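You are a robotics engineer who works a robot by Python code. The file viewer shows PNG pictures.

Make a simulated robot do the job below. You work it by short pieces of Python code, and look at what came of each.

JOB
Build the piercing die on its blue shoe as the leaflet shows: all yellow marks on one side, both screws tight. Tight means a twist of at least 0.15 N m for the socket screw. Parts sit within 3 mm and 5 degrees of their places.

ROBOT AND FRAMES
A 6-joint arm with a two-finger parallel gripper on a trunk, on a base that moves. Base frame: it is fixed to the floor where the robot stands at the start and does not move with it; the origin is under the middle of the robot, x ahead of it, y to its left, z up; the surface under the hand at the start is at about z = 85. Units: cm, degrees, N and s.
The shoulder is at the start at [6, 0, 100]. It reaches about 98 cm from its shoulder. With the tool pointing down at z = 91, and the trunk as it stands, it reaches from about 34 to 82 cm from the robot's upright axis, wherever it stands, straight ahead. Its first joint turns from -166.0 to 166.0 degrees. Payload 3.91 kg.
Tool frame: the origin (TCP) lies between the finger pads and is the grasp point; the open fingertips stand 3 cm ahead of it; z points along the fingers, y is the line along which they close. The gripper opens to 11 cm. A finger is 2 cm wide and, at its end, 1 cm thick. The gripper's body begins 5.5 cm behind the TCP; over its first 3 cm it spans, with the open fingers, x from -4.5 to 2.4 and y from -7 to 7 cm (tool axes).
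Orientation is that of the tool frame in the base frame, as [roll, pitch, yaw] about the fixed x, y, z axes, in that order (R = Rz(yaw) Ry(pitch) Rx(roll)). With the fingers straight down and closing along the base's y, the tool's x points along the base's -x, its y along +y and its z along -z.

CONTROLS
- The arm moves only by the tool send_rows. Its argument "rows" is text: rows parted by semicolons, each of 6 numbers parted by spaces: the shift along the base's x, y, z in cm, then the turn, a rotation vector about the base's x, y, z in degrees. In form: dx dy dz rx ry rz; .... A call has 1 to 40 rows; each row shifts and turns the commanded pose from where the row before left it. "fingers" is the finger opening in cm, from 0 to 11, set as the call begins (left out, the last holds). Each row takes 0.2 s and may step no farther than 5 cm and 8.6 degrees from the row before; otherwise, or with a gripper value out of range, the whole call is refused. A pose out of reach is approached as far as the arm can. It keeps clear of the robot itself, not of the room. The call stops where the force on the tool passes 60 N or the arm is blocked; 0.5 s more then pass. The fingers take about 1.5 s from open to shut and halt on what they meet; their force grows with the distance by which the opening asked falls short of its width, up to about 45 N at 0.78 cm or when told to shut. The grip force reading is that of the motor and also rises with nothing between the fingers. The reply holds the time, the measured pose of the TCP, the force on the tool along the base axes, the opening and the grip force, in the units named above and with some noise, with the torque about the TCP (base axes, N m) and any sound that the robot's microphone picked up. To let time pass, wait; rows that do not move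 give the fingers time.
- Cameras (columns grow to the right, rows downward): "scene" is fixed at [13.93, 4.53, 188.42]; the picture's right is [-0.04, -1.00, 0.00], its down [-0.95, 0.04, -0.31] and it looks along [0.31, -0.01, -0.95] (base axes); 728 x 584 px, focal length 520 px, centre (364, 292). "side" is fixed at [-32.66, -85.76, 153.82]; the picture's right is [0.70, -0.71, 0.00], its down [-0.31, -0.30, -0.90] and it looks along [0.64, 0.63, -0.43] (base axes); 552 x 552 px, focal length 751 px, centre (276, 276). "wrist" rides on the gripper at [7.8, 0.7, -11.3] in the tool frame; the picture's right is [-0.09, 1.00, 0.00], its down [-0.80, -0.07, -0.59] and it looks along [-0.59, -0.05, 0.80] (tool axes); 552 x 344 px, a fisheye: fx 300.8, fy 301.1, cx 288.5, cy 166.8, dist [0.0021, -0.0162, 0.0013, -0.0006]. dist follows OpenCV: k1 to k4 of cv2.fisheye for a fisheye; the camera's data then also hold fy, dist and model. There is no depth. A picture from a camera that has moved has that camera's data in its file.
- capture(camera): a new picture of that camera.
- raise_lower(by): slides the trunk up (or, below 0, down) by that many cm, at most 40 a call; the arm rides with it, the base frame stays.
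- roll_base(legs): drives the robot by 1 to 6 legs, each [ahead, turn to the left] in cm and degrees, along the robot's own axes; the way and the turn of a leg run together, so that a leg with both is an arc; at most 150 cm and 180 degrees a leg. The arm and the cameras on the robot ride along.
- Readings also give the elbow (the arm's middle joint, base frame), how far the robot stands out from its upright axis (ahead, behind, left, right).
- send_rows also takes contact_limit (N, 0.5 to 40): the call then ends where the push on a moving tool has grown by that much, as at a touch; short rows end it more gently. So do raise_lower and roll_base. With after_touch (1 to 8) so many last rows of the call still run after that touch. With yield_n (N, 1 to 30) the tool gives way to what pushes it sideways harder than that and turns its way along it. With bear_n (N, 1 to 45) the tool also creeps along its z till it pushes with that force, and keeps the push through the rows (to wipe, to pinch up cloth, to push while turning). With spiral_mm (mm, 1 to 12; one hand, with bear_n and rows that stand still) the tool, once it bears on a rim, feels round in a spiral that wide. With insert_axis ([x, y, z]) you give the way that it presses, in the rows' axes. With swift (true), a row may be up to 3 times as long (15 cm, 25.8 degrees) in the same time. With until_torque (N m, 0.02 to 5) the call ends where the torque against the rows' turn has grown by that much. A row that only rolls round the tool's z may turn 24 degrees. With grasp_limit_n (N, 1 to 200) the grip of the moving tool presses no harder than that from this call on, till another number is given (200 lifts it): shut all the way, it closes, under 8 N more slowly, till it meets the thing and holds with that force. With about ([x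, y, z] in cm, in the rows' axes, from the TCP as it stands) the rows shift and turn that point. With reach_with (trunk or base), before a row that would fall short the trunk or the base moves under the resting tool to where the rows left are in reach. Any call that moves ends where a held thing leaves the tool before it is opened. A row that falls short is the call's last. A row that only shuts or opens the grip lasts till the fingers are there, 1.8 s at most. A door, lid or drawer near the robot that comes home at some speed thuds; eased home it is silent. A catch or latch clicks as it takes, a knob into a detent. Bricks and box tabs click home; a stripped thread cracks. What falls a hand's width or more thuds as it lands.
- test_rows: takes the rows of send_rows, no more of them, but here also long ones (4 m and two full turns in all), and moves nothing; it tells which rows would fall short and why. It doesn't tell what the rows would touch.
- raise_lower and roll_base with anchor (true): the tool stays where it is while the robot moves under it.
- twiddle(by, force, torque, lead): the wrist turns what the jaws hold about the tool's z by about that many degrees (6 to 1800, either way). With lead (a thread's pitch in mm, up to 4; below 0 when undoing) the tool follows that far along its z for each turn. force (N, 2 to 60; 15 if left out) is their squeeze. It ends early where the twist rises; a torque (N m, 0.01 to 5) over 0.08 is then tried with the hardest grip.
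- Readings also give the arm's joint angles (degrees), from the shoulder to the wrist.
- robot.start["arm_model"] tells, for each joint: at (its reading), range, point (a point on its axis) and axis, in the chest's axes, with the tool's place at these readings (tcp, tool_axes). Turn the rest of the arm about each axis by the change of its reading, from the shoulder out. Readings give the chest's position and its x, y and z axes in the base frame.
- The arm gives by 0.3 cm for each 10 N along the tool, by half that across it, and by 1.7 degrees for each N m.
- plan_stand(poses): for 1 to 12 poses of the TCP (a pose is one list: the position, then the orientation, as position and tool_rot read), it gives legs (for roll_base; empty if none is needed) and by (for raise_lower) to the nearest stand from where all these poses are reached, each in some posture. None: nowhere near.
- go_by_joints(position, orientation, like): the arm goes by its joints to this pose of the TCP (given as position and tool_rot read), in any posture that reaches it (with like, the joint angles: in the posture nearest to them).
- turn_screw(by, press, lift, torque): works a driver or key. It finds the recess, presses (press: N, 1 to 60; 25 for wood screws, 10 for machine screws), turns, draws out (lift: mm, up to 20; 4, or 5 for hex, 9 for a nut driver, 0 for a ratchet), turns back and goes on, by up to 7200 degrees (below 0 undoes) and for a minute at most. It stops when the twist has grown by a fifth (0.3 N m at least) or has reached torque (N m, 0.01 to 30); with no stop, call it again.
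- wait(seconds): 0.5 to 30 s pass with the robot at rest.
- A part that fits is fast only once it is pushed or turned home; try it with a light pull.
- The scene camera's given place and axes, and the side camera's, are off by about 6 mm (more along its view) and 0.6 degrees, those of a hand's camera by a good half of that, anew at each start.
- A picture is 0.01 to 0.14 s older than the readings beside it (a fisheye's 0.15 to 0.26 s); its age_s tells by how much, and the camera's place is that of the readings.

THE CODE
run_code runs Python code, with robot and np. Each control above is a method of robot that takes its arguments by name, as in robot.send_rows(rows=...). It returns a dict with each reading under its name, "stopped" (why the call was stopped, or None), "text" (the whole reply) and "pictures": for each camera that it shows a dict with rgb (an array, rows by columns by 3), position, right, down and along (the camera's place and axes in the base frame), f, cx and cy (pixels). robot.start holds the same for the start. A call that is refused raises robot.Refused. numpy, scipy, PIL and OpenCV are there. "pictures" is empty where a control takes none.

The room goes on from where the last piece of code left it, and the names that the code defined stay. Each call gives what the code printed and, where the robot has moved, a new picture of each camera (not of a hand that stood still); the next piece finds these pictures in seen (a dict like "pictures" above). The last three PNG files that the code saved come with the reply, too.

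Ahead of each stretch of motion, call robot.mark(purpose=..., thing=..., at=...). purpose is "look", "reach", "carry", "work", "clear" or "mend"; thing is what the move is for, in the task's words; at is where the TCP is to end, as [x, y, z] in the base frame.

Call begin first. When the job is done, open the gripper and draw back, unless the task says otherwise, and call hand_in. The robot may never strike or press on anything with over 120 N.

Request:
begin()

```text
The code runs in /workdir/runs/start0.
clock: 0.0
position: [31.57, 28.97, 119.14]
tool_rot: [-179.9, 0.0, -179.9]
contact_force: [0.6, 0.1, -0.4]
ft_torque: [-0.07, 0.03, 0.01]
opening: 11.01
gripper_force: 0.1
joint angles: [-48.5, -3.2, 0.0, 99.9, 0.0, 83.3, 48.5]
elbow: [6.88, 1.06, 140.24]
trunk travel left (down, up): [-42.5, 18.5]
robot x, y, heading: [0.05, -0.04, 0.1]
stands out: [37.1, 26.0, 36.0, 26.3]
chest position: [-0.07, 0.04, 100.05]
chest axes: [[1.0, 0.0, 0.0], [0.0, 1.0, 0.0], [0.0, 0.0, 1.0]]
at 0 s; pictures: scene, wrist, side
```

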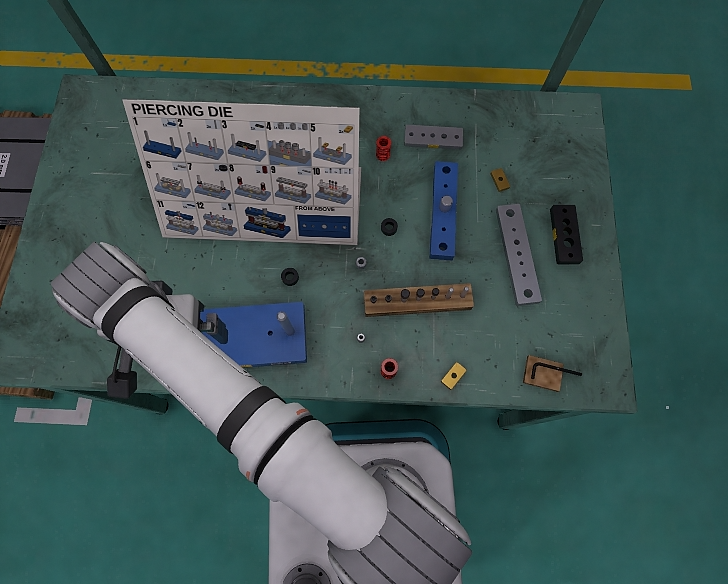

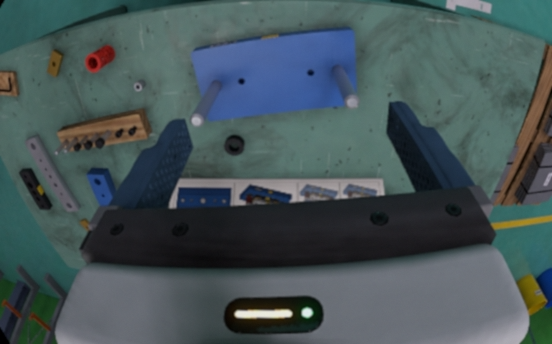

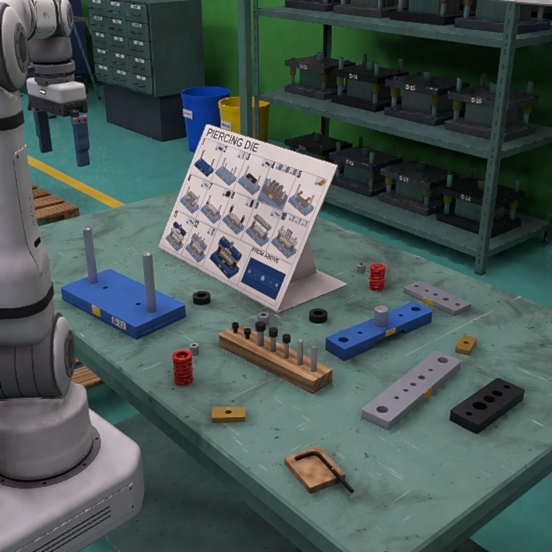

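```python
from PIL import Image
import cv2, json
print(robot.start.keys())
for k,v in robot.start['pictures'].items():
    print(k,{a:(b if a!='rgb' else b.shape) for a,b in v.items()})
print(robot.start['arm_model'])
def crop(im,box,s,name):
    I=Image.fromarray(im).crop(box); I=I.resize((int(I.width*s),int(I.height*s)),Image.LANCZOS); I.save(name)
P=robot.start['pictures']
crop(P['scene']['rgb'],(115,90,375,255),6,'a.png')
crop(P['side']['rgb'],(150,115,350,320),6,'b.png')
```

```text
dict_keys(['stopped', 'text', 'clock', 'position', 'tool_rot', 'contact_force', 'ft_torque', 'opening', 'gripper_force', 'joint angles', 'elbow', 'trunk travel left (down, up)', 'robot x, y, heading', 'stands out', 'chest position', 'chest axes', 'pictures', 'arm_model'])
scene {'position': array([ 13.93,   4.53, 188.42]), 'right': array([-0.042 , -0.9991,  0.    ]), 'down': array([-0.9511,  0.04  , -0.3062]), 'along': array([ 0.306 , -0.0129, -0.952 ]), 'f': 520.4, 'cx': 364.0, 'cy': 292.0, 'age_s': 0.062, 'rgb': (584, 728, 3)}
wrist {'position': array([ 23.8 ,  29.71, 130.42]), 'right': array([ 8.780e-02,  9.961e-01, -2.000e-04]), 'down': array([ 0.8007, -0.0705,  0.5949]), 'along': array([ 0.5926, -0.0524, -0.8038]), 'f': 300.8, 'cx': 288.5, 'cy': 166.8, 'fy': 301.1, 'dist': array([ 0.0021, -0.0162,  0.0013, -0.0006]), 'model': 'fisheye', 'age_s': 0.177, 'rgb': (344, 552, 3)}
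side {'position': array([-32.66, -85.76, 153.82]), 'right': array([ 0.7019, -0.7123,  0.    ]), 'down': array([-0.3051, -0.3007, -0.9036]), 'along': array([ 0.6436,  0.6342, -0.4284]), 'f': 751.2, 'cx': 276.0, 'cy': 276.0, 'age_s': 0.066, 'rgb': (552, 552, 3)}
{'at': [-48.51, -3.21, 0.0, 99.87, 0.0, 83.34, 48.51], 'range': [[-164.0, 164.0], [-84.0, 118.0], [0.0, 0.0], [2.0, 147.0], [-164.0, 164.0], [-115.0, 115.0], [-172.0, 172.0]], 'point': [[6.0, 0.0, -15.98], [6.0, 0.0, 0.02], [5.55, -0.51, 12.0], [7.01, 1.14, 40.16], [15.1, 10.28, 42.55], [31.65, 29.0, 39.63], [31.65, 29.0, 32.63]], 'axis': [[0.0, 0.0, -1.0], [-0.7491, 0.6625, 0.0], [0.0, 0.0, 0.0], [-0.7491, 0.6625, 0.0], [0.658, 0.744, -0.116], [-0.7491, 0.6625, -0.0001], [0.0, -0.0001, -1.0]], 'slides': [False, False, False, False, False, False, False], 'tcp': [31.65, 29.0, 19.13], 'tool_axes': [[-1.0, 0.0, 0.0], [0.0, 1.0, -0.0001], [0.0, -0.0001, -1.0]]}
at 0 s; pictures: a.png, b.png
```

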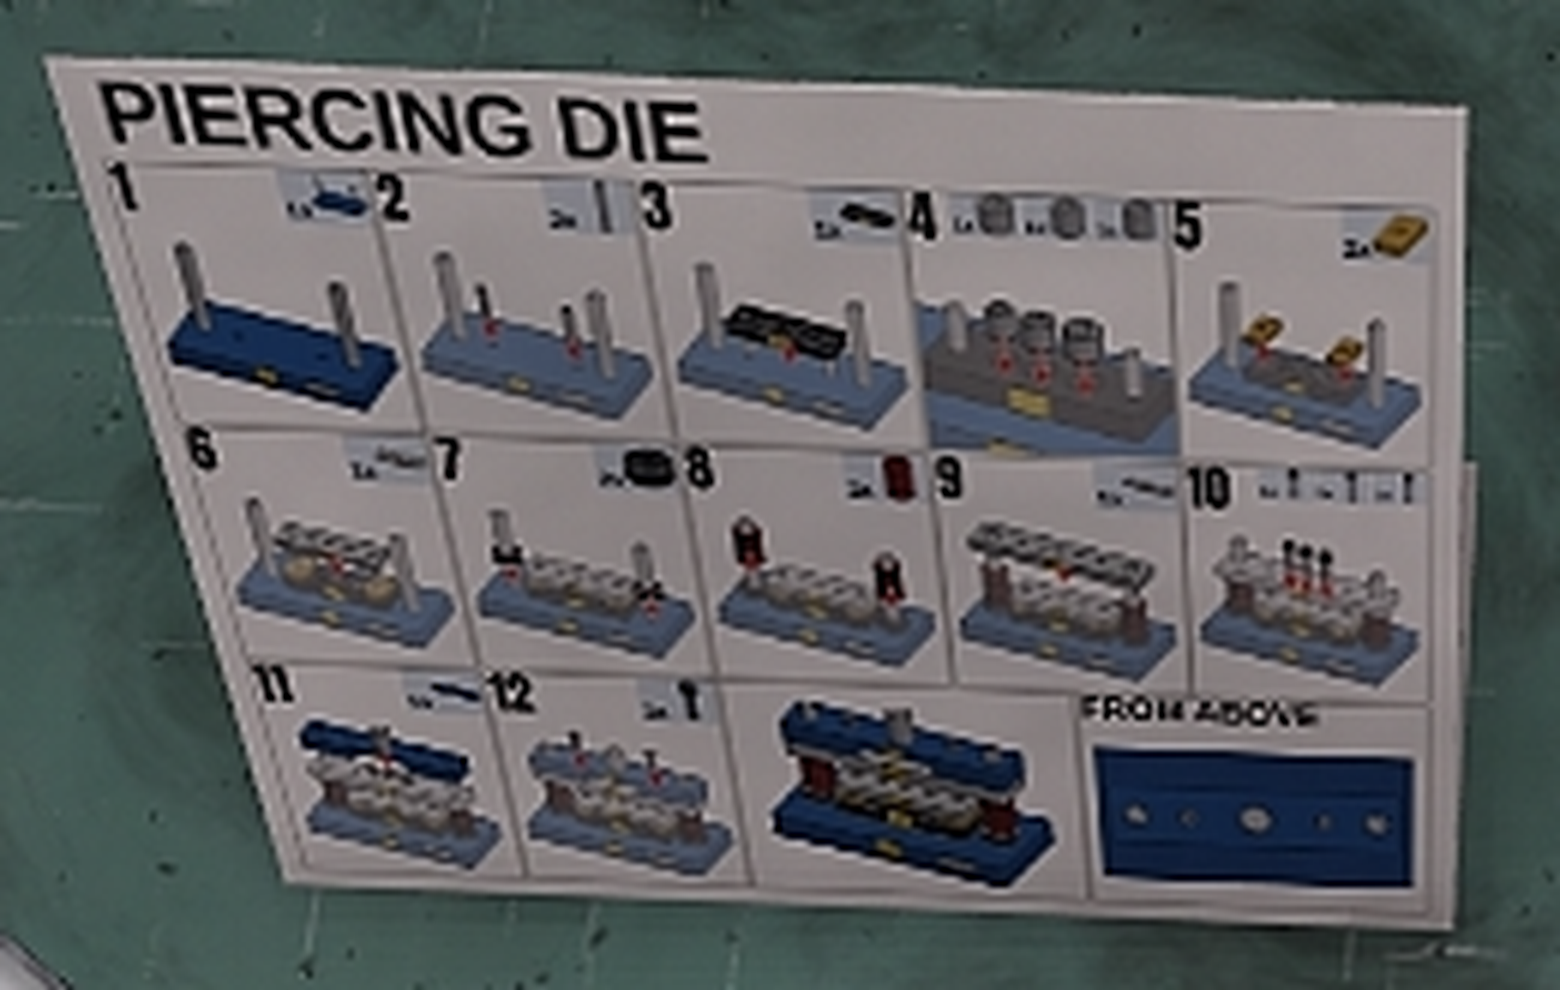

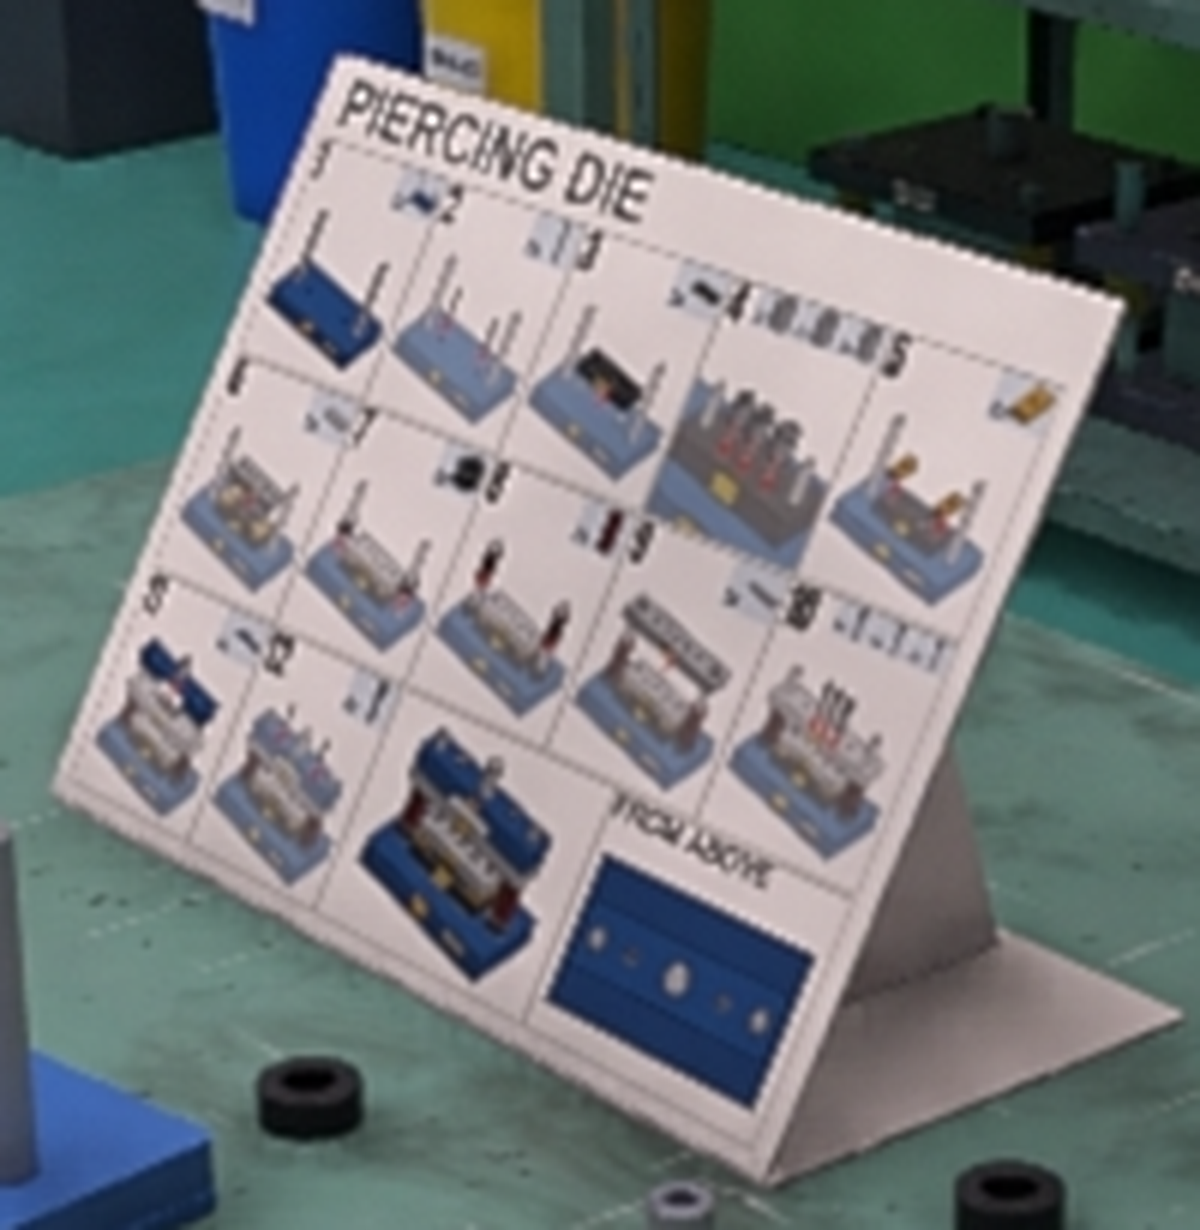

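```python
def avg(cam,n=8):
    ims=[];
    for i in range(n):
        r=robot.capture(camera=cam); p=r['pictures'][cam]; ims.append(p['rgb'].astype(np.float32))
    p=dict(p); p['rgb']=np.clip(np.mean(ims,0)+.5,0,255).astype(np.uint8); p['f32']=np.mean(ims,0); p['std']=np.std(ims,0).mean()
    return p,r
S0,r=avg('scene',12); D0,r=avg('side',12); W0,r=avg('wrist',12)
print(S0['std'],D0['std'],W0['std'], r['text'])
def crop(im,box,s,name,g=1.0):
    im=(255*(im/255.)**g).astype(np.uint8)
    I=Image.fromarray(im).crop(box); I=I.resize((int(I.width*s),int(I.height*s)),Image.BICUBIC); I.save(name)
crop(S0['f32'],(340,110,600,400),5,'a.png',0.7)
crop(D0['f32'],(150,240,540,510),4,'b.png',0.8)
crop(W0['f32'],(0,0,400,240),4,'c.png',0.8)
```

```text
0.71463037 0.71630543 4.382791 taken
at 0 s; pictures: a.png, b.png, c.png
```

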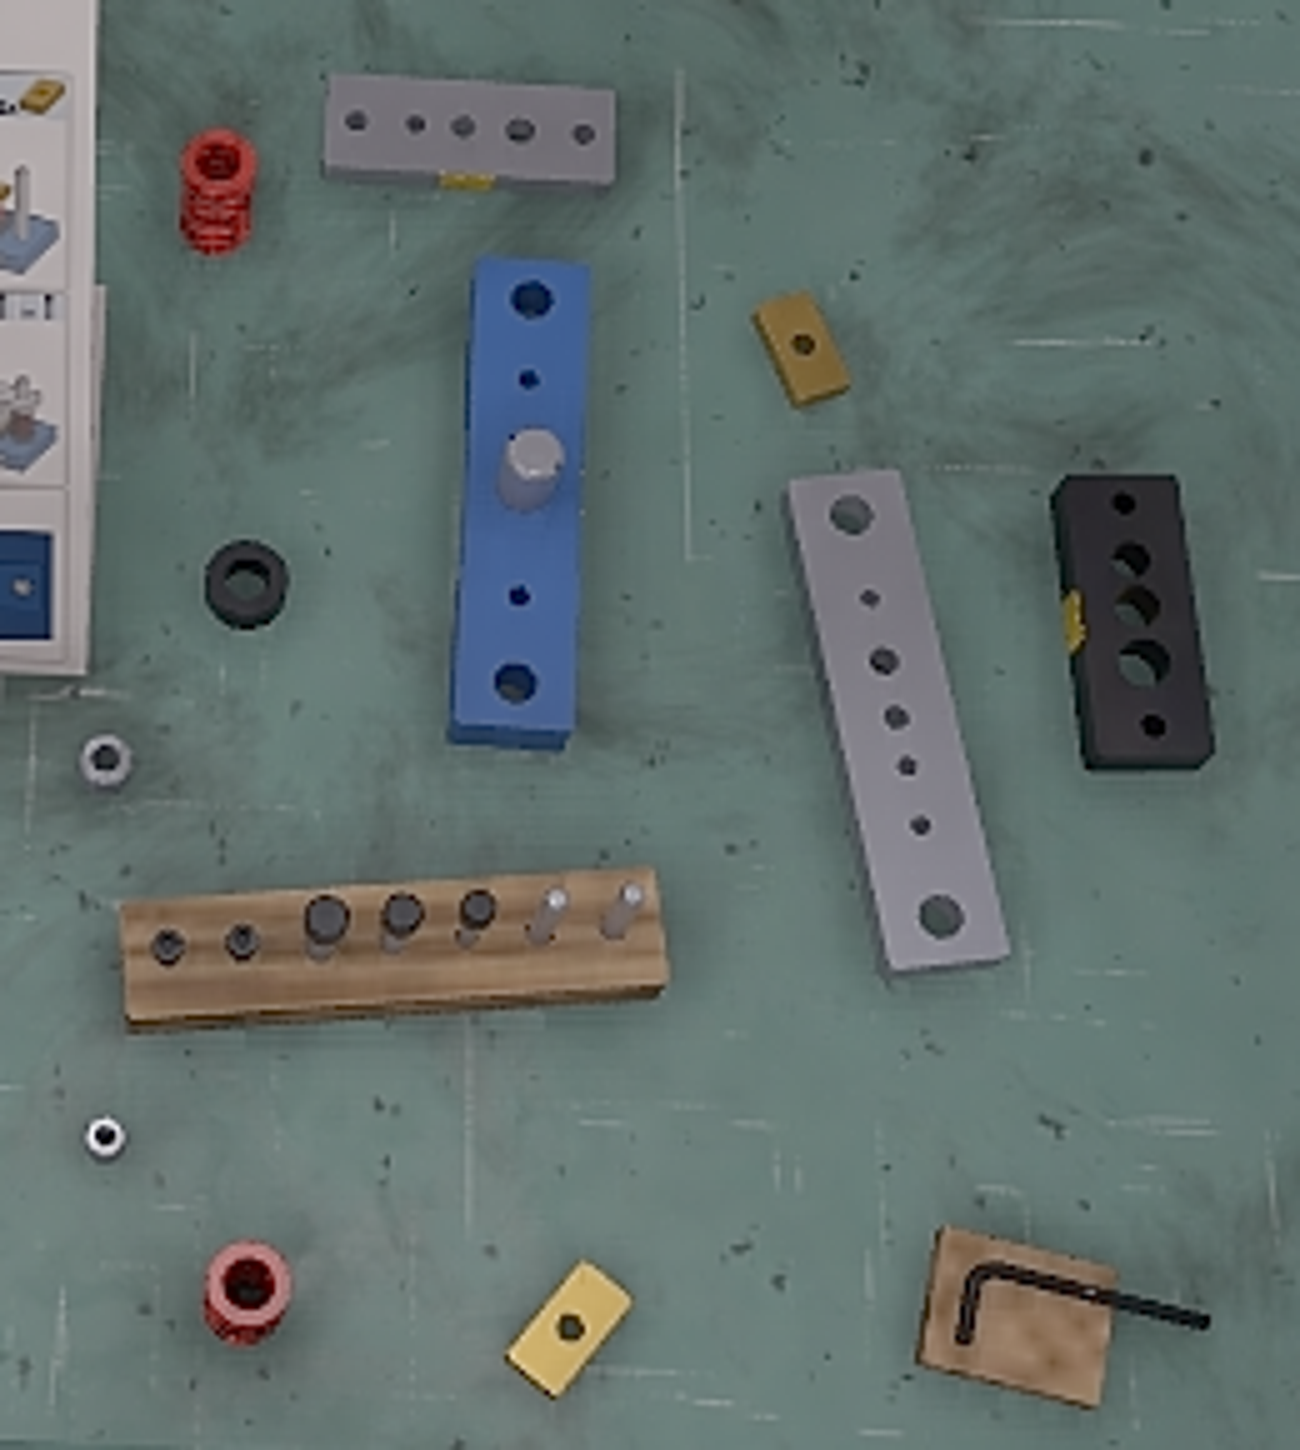

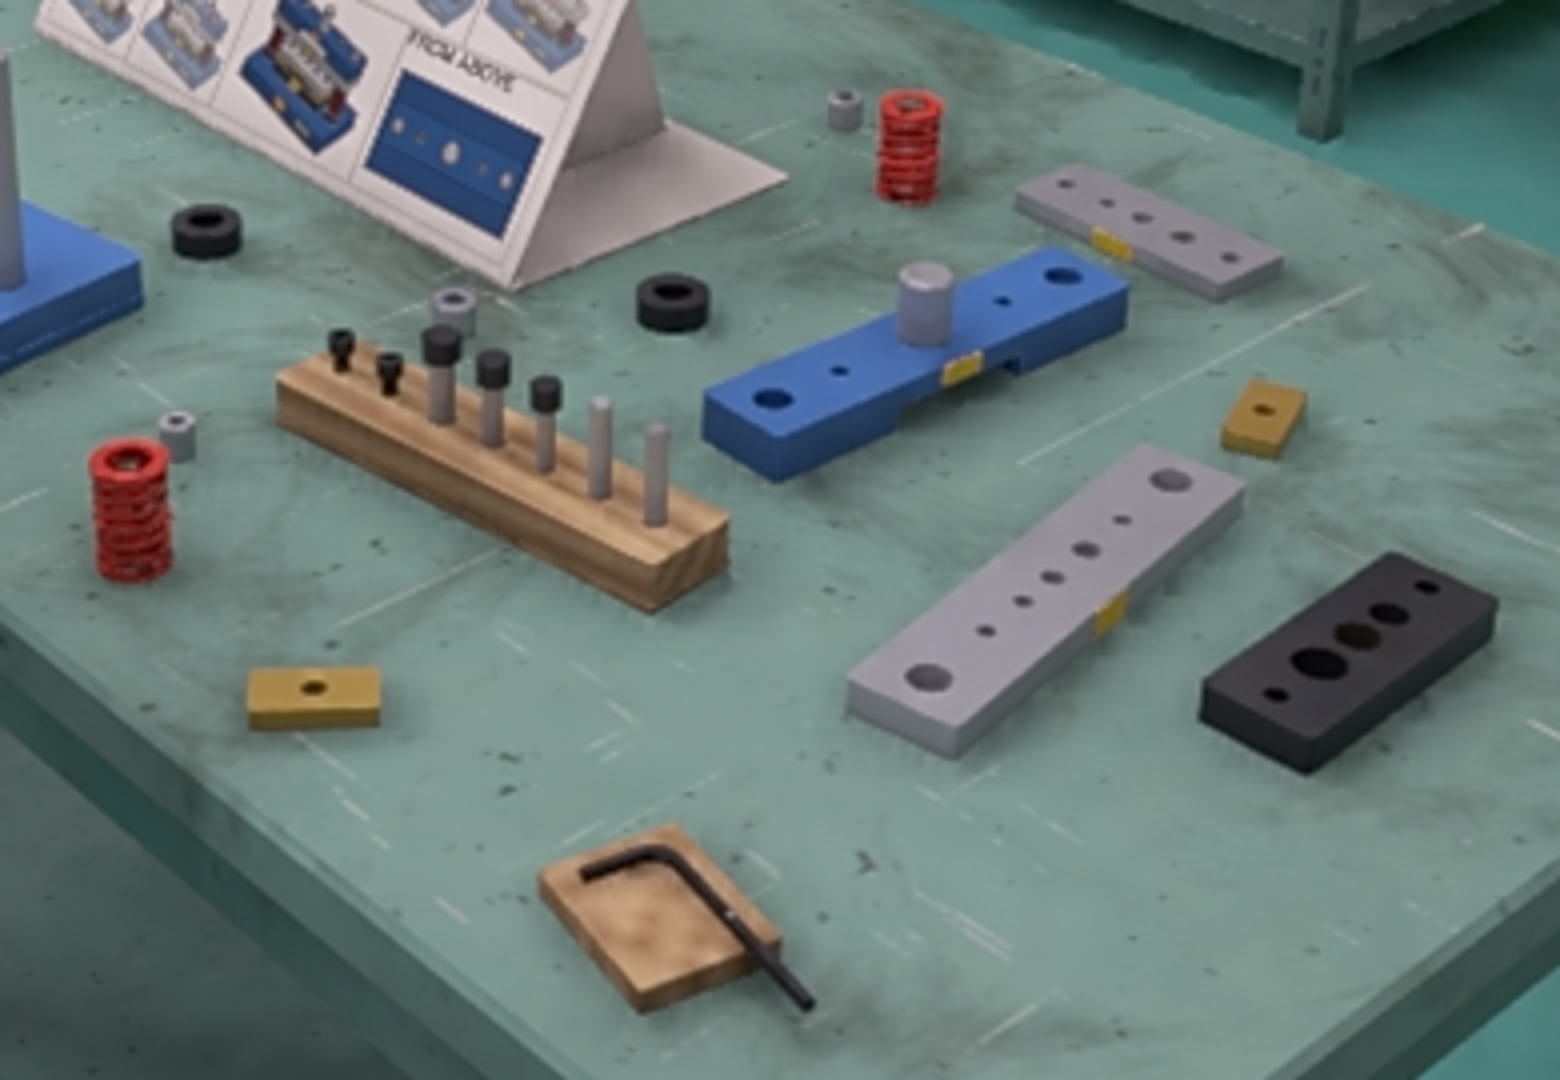

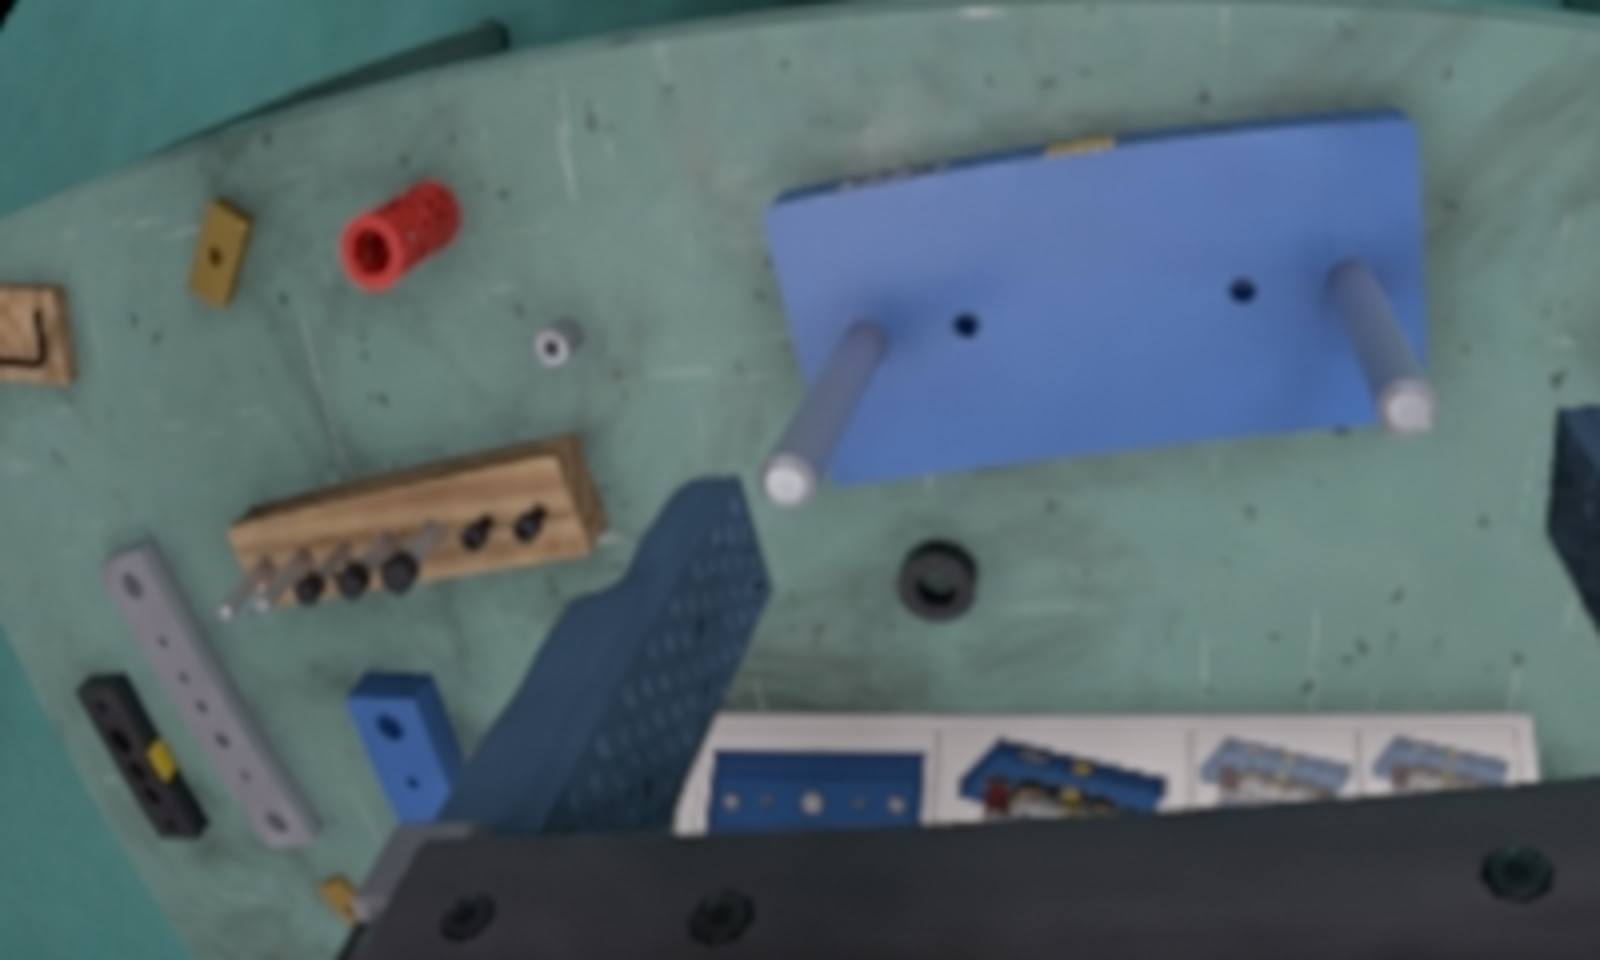

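```python
from scipy.spatial.transform import Rotation as Rot
from scipy.optimize import least_squares
np.set_printoptions(precision=3,suppress=True,linewidth=160)
def camR(c): 
    M=np.array([c['right'],c['down'],c['along']],float).T
    U,_,Vt=np.linalg.svd(M); return U@Vt
def proj(c,X):
    X=np.atleast_2d(np.array(X,float)); q=(X-c['position'])@camR(c)
    if c.get('model')=='fisheye':
        r=np.hypot(q[:,0],q[:,1]); th=np.arctan2(r,q[:,2]); k=c['dist']
        td=th*(1+k[0]*th**2+k[1]*th**4+k[2]*th**6+k[3]*th**8)
        s=td/np.maximum(r,1e-12)
        return np.c_[c['f']*q[:,0]*s+c['cx'],c['fy']*q[:,1]*s+c['cy']]
    return np.c_[c['f']*q[:,0]/q[:,2]+c['cx'],c['f']*q[:,1]/q[:,2]+c['cy']]
def ray(c,uv):
    uv=np.atleast_2d(np.array(uv,float))
    if c.get('model')=='fisheye':
        x=(uv[:,0]-c['cx'])/c['f']; y=(uv[:,1]-c['cy'])/c['fy']; td=np.hypot(x,y); th=td.copy(); k=c['dist']
        for i in range(12):
            f=th*(1+k[0]*th**2+k[1]*th**4+k[2]*th**6+k[3]*th**8)-td
            th-=f/(1+3*k[0]*th**2+5*k[1]*th**4+7*k[2]*th**6+9*k[3]*th**8)
        s=np.sin(th)/np.maximum(td,1e-12); d=np.c_[x*s,y*s,np.cos(th)]
    else:
        d=np.c_[(uv[:,0]-c['cx'])/c['f'],(uv[:,1]-c['cy'])/c['f'],np.ones(len(uv))]
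        d/=np.linalg.norm(d,axis=1)[:,None]
    return d@camR(c).T
def onz(c,uv,z):
    d=ray(c,uv); t=(z-c['position'][2])/d[:,2]; return c['position']+d*t[:,None]
def tri(obs):
    A=np.zeros((3,3));b=np.zeros(3)
    for c,uv in obs:
        d=ray(c,uv)[0]; M=np.eye(3)-np.outer(d,d); A+=M; b+=M@c['position']
    X=np.linalg.solve(A,b)
    return X,[np.round(proj(c,X)[0]-np.array(uv),2).tolist() for c,uv in obs]
# continuous coords (pixel edge origin) from the crops
sc=lambda u,v:(340+u/5,110+v/5)
sd=lambda u,v:(150+u/4,240+v/4)
wr=lambda u,v:(u/4,v/4)
L={'strip_h1':(sc(355,121),sd(1065,184),None),'strip_h5':(sc(584,134),sd(1230,258),None),
'top_far':(sc(531,299),sd(1062,275),None),'top_near':(sc(515,682),sd(772,399),wr(390,727)),
'top_s_far':(sc(529,379),sd(1003,301),None),'top_s_near':(sc(519,596),sd(840,371),wr(412,782)),
'shank':(sc(535,453),sd(926,275),None),
'pp_far':(sc(851,514),sd(1171,480),wr(276,822)),'pp_near':(sc(941,917),sd(928,678),wr(132,585)),
'die_far':(sc(1123,503),sd(1427,587),None),'die_near':(sc(1154,725),sd(1275,695),None),
'brassF':(sc(804,344),sd(1264,410),None),'brassN':(sc(570,1328),sd(314,688),wr(215,257)),
'sprF':(sc(219,160),sd(911,104),None),'sprN':(sc(249,1282),sd(129,459),wr(372,254)),
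'colR':(sc(247,578),sd(673,291),None),'btnL':(sc(105,757),sd(454,299),None),'btnS':(sc(105,1136),sd(177,421),wr(552,348)),
'scr1':(sc(168,945),sd(341,337),None),'scr2':(sc(242,940),sd(389,360),None),
'pL':(sc(326,916),sd(441,333),None),'pM':(sc(402,912),sd(493,357),None),'pS':(sc(478,907),sd(545,383),None),
'dw1':(sc(556,900),sd(600,401),wr(262,604)),'dw2':(sc(632,894),sd(657,428),wr(226,611)),
'keytip':(sc(1208,1322),sd(810,1005),None),'keyshort':(sc(963,1342),sd(583,875),None)}
for k,(a,b,w) in L.items():
    X,e=tri([(S0,a),(D0,b)]); print(k,X,e, '' if w is None else (proj(W0,X)[0]-w, tri([(S0,a),(D0,b),(W0,w)])[0]))
crop(S0['f32'],(190,255,330,380),8,'a.png',0.7)
crop(D0['f32'],(50,215,220,345),8,'b.png',0.8)
```

```text
strip_h1 [84.703 -9.508 86.261] [[1.29, -2.1], [-2.33, 1.34]] 
strip_h5 [ 83.573 -19.928  86.247] [[1.35, -2.07], [-2.4, 1.43]] 
top_far [ 74.367 -16.463  87.517] [[1.35, -2.09], [-2.48, 1.38]] 
top_near [ 56.129 -14.091  87.469] [[1.17, -1.87], [-2.38, 1.11]] (array([2.075, 0.912]), array([ 55.874, -14.226,  87.672]))
top_s_far [ 70.388 -15.997  87.508] [[1.28, -1.98], [-2.39, 1.28]] 
top_s_near [ 60.101 -14.642  87.45 ] [[1.27, -2.01], [-2.53, 1.22]] (array([2.206, 0.977]), array([ 59.814, -14.79 ,  87.666]))
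shank [ 65.179 -15.308  90.585] [[1.29, -2.01], [-2.42, 1.26]] 
pp_far [ 63.752 -29.533  86.624] [[1.43, -2.04], [-2.73, 1.47]] (array([1.761, 1.006]), array([ 63.458, -29.635,  86.817]))
pp_near [ 45.34  -30.848  86.601] [[1.29, -1.93], [-2.83, 1.31]] (array([1.384, 0.727]), array([ 45.149, -30.914,  86.771]))
die_far [ 63.732 -41.362  86.785] [[1.67, -2.17], [-3.13, 1.76]] 
die_near [ 53.338 -40.939  86.787] [[1.43, -1.9], [-2.87, 1.5]] 
brassF [ 72.456 -28.716  86.034] [[1.41, -2.02], [-2.6, 1.48]] 
brassN [ 29.226 -14.048  85.996] [[1.03, -1.93], [-2.7, 0.88]] (array([ 1.814, -0.229]), array([ 29.131, -14.152,  86.213]))
sprF [80.296 -2.863 90.074] [[1.18, -1.99], [-2.12, 1.18]] 
sprN [30.869 -1.279 90.002] [[0.97, -1.84], [-2.37, 0.67]] (array([ 2.47 , -0.214]), array([30.762, -1.423, 90.231]))
colR [61.859 -3.204 86.515] [[1.19, -1.99], [-2.38, 1.08]] 
btnL [53.739  3.257 86.805] [[1.08, -1.87], [-2.25, 0.87]] 
btnS [37.516  3.936 86.801] [[1.0, -1.84], [-2.32, 0.69]] (array([2.914, 0.379]), array([37.342,  3.743, 87.065]))
scr1 [44.656  1.102 89.225] [[1.08, -1.91], [-2.35, 0.82]] 
scr2 [44.753 -1.867 89.195] [[1.1, -1.93], [-2.4, 0.87]] 
pL [44.825 -5.052 91.732] [[1.17, -2.01], [-2.5, 0.95]] 
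pM [44.899 -8.053 91.705] [[1.26, -2.14], [-2.7, 1.06]] 
pS [ 44.977 -11.037  91.632] [[1.2, -2.02], [-2.57, 1.04]] 
dw1 [ 45.036 -14.059  91.976] [[1.26, -2.07], [-2.68, 1.12]] (array([1.616, 1.027]), array([ 44.856, -14.15 ,  92.11 ]))
dw2 [ 45.171 -17.062  91.903] [[1.25, -2.02], [-2.65, 1.14]] (array([1.4  , 1.112]), array([ 44.996, -17.139,  92.015]))
keytip [ 28.349 -39.023  86.47 ] [[1.26, -1.99], [-3.27, 1.35]] 
keyshort [ 27.96  -29.283  86.47 ] [[1.11, -1.92], [-2.94, 1.11]]
at 0 s; pictures: a.png, b.png
```

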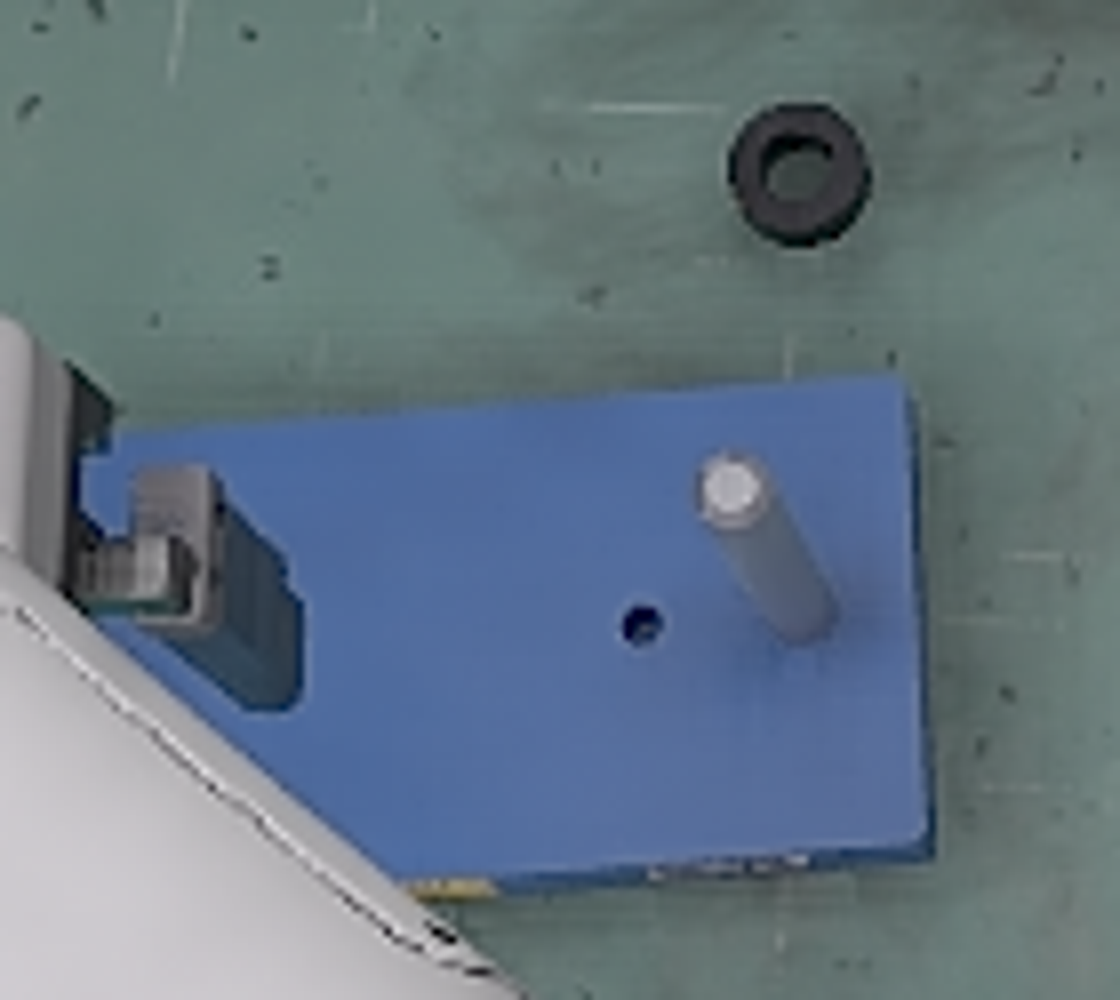

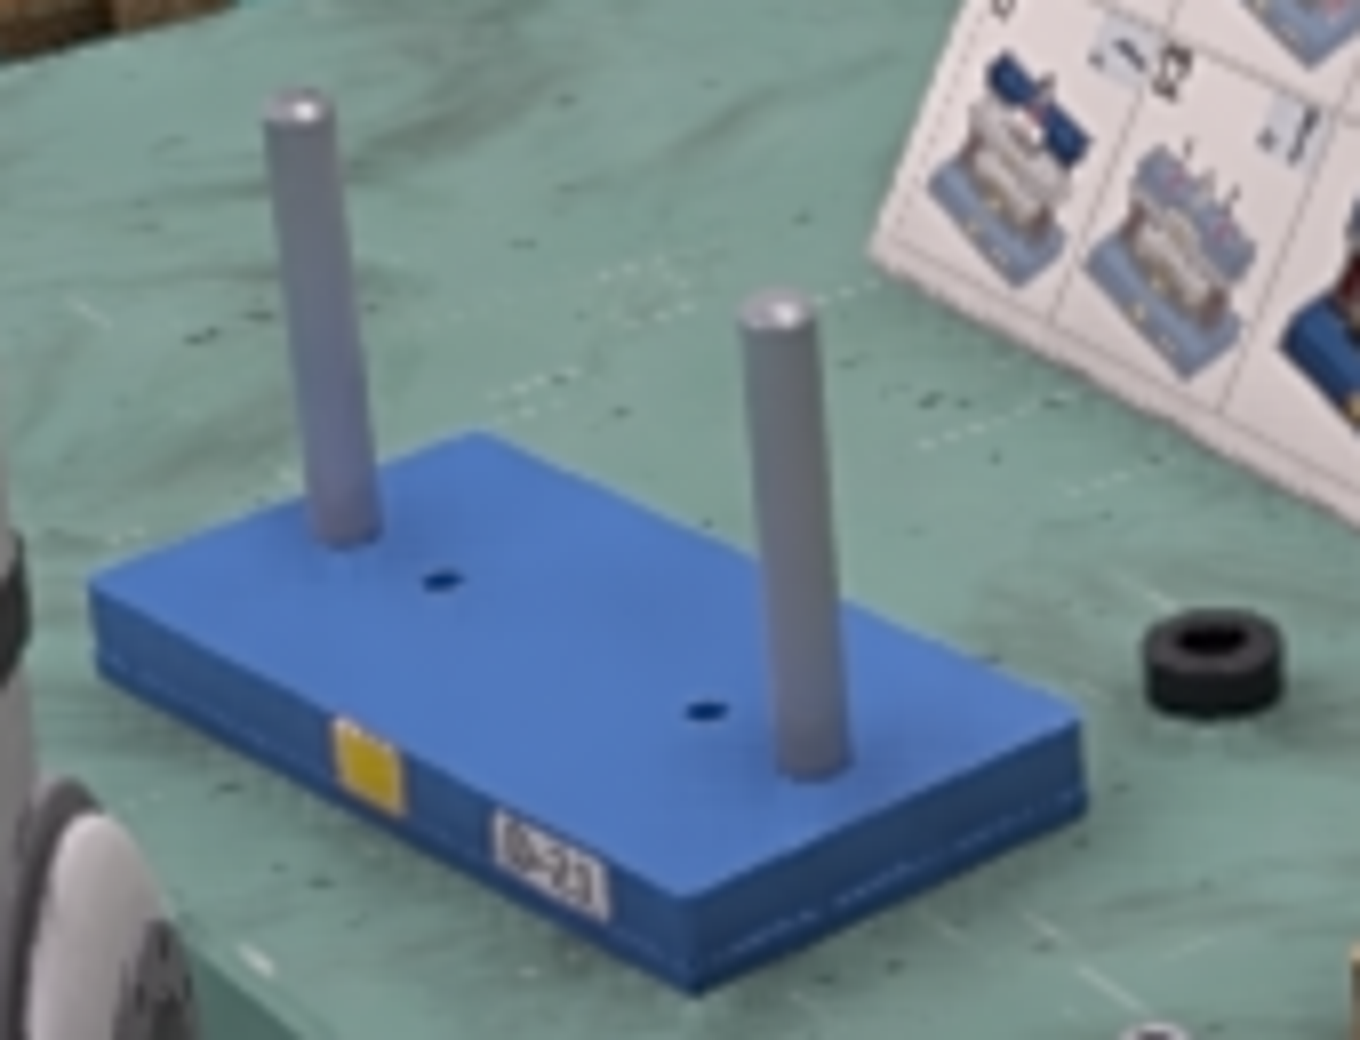

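```python
sc2=lambda u,v:(190+u/8,255+v/8)
sd2=lambda u,v:(50+u/8,215+v/8)
L.update({'postR':(sc2(731,486),sd2(778,306),wr(788,484)),'postL':(None,sd2(299,104),wr(1409,410)),
'holeR':(sc2(642,625),sd2(706,711),wr(966,325)),'holeL':(None,sd2(442,580),wr(1242,290)),
'colL':(sc2(799,169),sd2(1213,639),wr(938,585)),
'shoeNR':(sc2(925,840),sd2(691,897),wr(765,210)),'shoeFR':(sc2(904,375),sd2(1082,714),wr(834,485)),'shoeNL':(None,sd2(89,582),wr(1415,118))})
rs=[robot.capture(camera='wrist') for i in range(10)]
for r in rs[:5]: print(r.get('position'),r['pictures']['wrist']['position'],r['pictures']['wrist']['along'])
print(rs[0].keys())
r=robot.test_rows(rows="0 0 0 0 0 0"); print(r)
def adj(c,p):
    c=dict(c); R=Rot.from_rotvec(np.radians(p[3:6])).as_matrix()@camR(c)
    c['position']=c['position']+p[:3]; c['right'],c['down'],c['along']=R.T; return c
names=list(L)
X0=np.array([tri([(c,uv) for c,uv in zip((S0,D0,W0),L[k]) if uv is not None])[0] for k in names])
def res(p):
    cs=[adj(S0,p[0:6]),adj(D0,p[6:12]),adj(W0,p[12:18])]; X=p[18:].reshape(-1,3); o=[]
    for j,c in enumerate(cs):
        idx=[i for i,k in enumerate(names) if L[k][j] is not None]
        o.append((proj(c,X[idx])-np.array([L[names[i]][j] for i in idx])).ravel()/0.25)
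    o+= [p[0:3]/.4,p[3:6]/.35,p[6:9]/.4,p[9:12]/.35,p[12:15]/.2,p[15:18]/.2]
    g=lambda k:X[names.index(k)]
    for a,b in [('top_far','top_near'),('pp_far','pp_near'),('strip_h1','strip_h5'),('brassF','brassN'),('sprF','sprN'),('colR','colL'),('postR','postL'),('holeR','holeL'),('dw1','dw2'),('btnL','btnS')]:
        o.append([(g(a)[2]-g(b)[2])/.04])
    return np.concatenate(o)
s=least_squares(res,np.r_[np.zeros(18),X0.ravel()],loss='soft_l1')
print(s.x[:18].reshape(3,6),np.sqrt(np.mean(s.fun**2)))
PT={k:s.x[18:].reshape(-1,3)[i] for i,k in enumerate(names)}
for k in names: print(k,PT[k])
S1=adj(S0,s.x[0:6]);D1=adj(D0,s.x[6:12]);W1=adj(W0,s.x[12:18])
```

```text
None [ 23.8   29.71 130.42] [ 0.593 -0.052 -0.804]
None [ 23.8   29.71 130.42] [ 0.593 -0.052 -0.804]
None [ 23.8   29.71 130.42] [ 0.593 -0.052 -0.804]
None [ 23.8   29.71 130.42] [ 0.593 -0.052 -0.804]
None [ 23.8   29.71 130.42] [ 0.593 -0.052 -0.804]
dict_keys(['stopped', 'text', 'taken', 'pictures'])
{'stopped': None, 'text': 'every row is in reach', 'every row is in reach': '', 'pictures': {}}
[[ 0.222 -0.372  0.043 -0.182  0.011 -0.08 ]
 [-0.014  0.036 -0.209  0.06   0.194 -0.013]
 [-0.046  0.062  0.036 -0.062 -0.041  0.012]] 0.5449489763665318
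strip_h1 [84.408 -9.986 86.25 ]
strip_h5 [ 83.269 -20.377  86.251]
top_far [ 74.099 -16.919  87.521]
top_near [ 55.877 -14.567  87.519]
top_s_far [ 70.124 -16.454  87.519]
top_s_near [ 59.831 -15.129  87.508]
shank [ 64.94  -15.762  90.587]
pp_far [ 63.452 -29.97   86.699]
pp_near [ 45.095 -31.273  86.696]
die_far [ 63.453 -41.751  86.861]
die_near [ 53.056 -41.326  86.884]
brassF [ 72.16  -29.14   86.075]
brassN [ 29.063 -14.528  86.076]
sprF [80.04  -3.347 90.034]
sprN [30.731 -1.781 90.033]
colR [61.645 -3.689 86.497]
btnL [53.53   2.747 86.819]
btnS [37.347  3.413 86.826]
scr1 [44.481  0.606 89.223]
scr2 [44.573 -2.358 89.2  ]
pL [44.65  -5.533 91.732]
pM [44.724 -8.528 91.713]
pS [ 44.789 -11.507  91.647]
dw1 [ 44.855 -14.518  91.94 ]
dw2 [ 44.971 -17.506  91.921]
keytip [ 28.124 -39.437  86.636]
keyshort [ 27.749 -29.727  86.604]
postR [38.925 17.427 99.447]
postL [38.217 35.742 99.441]
holeR [38.674 21.341 87.903]
holeL [38.259 31.699 87.908]
colL [51.035 17.722 86.491]
shoeNR [33.125 14.441 87.751]
shoeFR [44.822 14.806 87.922]
shoeNL [32.098 38.225 87.769]
at 0 s; pictures: scene, wrist, side
```

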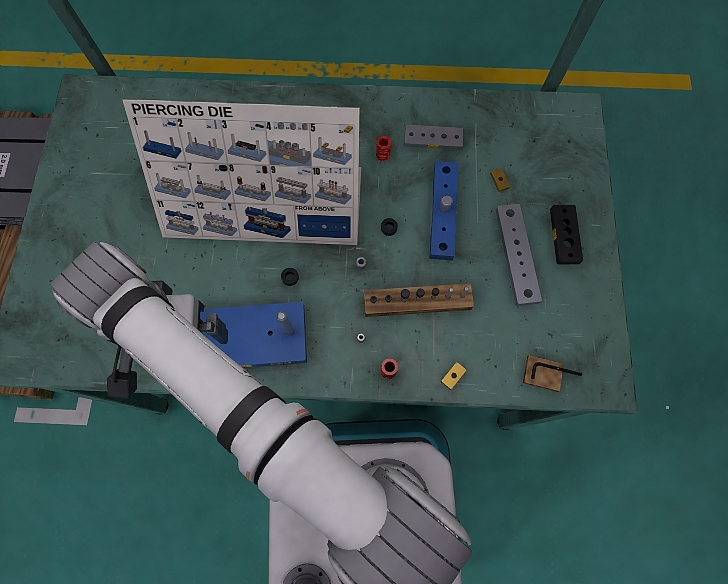

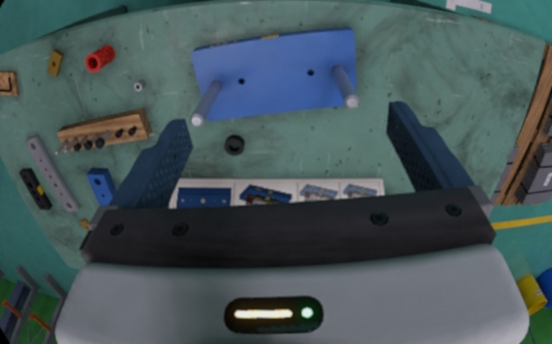

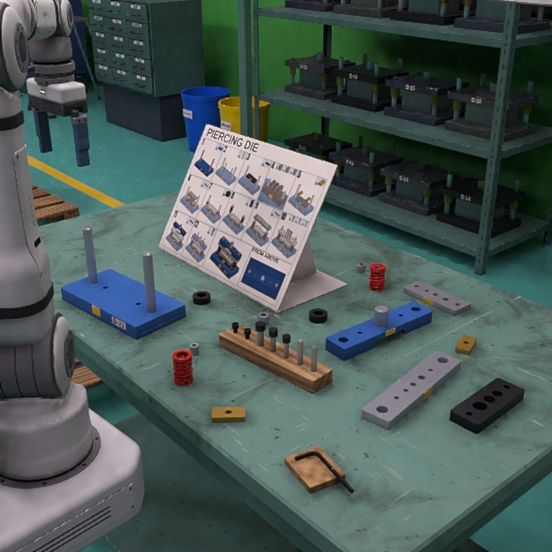

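```python
sl=lambda u,v:(115+u/6,90+v/6); dl=lambda u,v:(150+u/6,115+v/6)
for k,a,b in [('TL',sl(46,58),dl(340,55)),('TR',sl(1466,108),dl(1124,303)),('BL',sl(286,882),dl(52,795)),('BR',sl(1453,928),dl(768,1182)),('foot',sl(1476,465),dl(1182,1015))]:
    print(k,tri([(S1,a),(D1,b)]))
print('btnM',onz(D1,sd(846,96),86.82), proj(S1,onz(D1,sd(846,96),86.82)))
print('table',onz(S1,[(64,75),(601,94),(636,411),(330,403),(0,383)],85.1))
print('rack',tri([(S1,sc(124,1018)),(D1,sd(277,381))]),tri([(S1,sc(668,985)),(D1,sd(655,570))]),tri([(S1,sc(654,869)),(D1,sd(729,520))]),tri([(S1,sc(660,997)),(D1,sd(652,611))]))
crop(S0['f32'],(40,230,240,410),6,'a.png',0.7)
crop(D0['f32'],(0,0,140,180),7,'b.png',0.7)
crop(S0['f32'],(330,110,410,190),10,'c.png',0.7)
```

```text
TL (array([ 76.146,  43.69 , 111.575]), [[0.03, -0.05], [-0.04, 0.02]])
TR (array([ 72.804,   2.165, 111.481]), [[0.1, -0.18], [-0.16, 0.1]])
BL (array([61.506, 45.181, 85.289]), [[-0.12, 0.21], [0.22, -0.06]])
BR (array([57.982,  3.373, 85.425]), [[0.08, -0.14], [-0.17, 0.07]])
foot (array([76.771,  1.786, 85.331]), [[-0.0, 0.0], [0.0, -0.0]])
btnM [[84.112  3.938 86.82 ]] [[350.167 135.959]]
table [[105.159  72.07   85.1  ]
 [ 94.444 -56.155  85.1  ]
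 [ 20.795 -49.46   85.1  ]
 [ 24.892  10.005  85.1  ]
 [ 31.568  74.883  85.1  ]]
rack (array([42.158,  2.423, 87.201]), [[0.17, -0.3], [-0.38, 0.13]]) (array([ 42.558, -19.638,  87.32 ]), [[0.14, -0.23], [-0.32, 0.14]]) (array([ 47.374, -19.492,  87.437]), [[-0.18, 0.3], [0.4, -0.18]]) (array([ 42.522, -19.649,  85.439]), [[-0.05, 0.08], [0.11, -0.05]])
at 0 s; pictures: a.png, b.png, c.png
```

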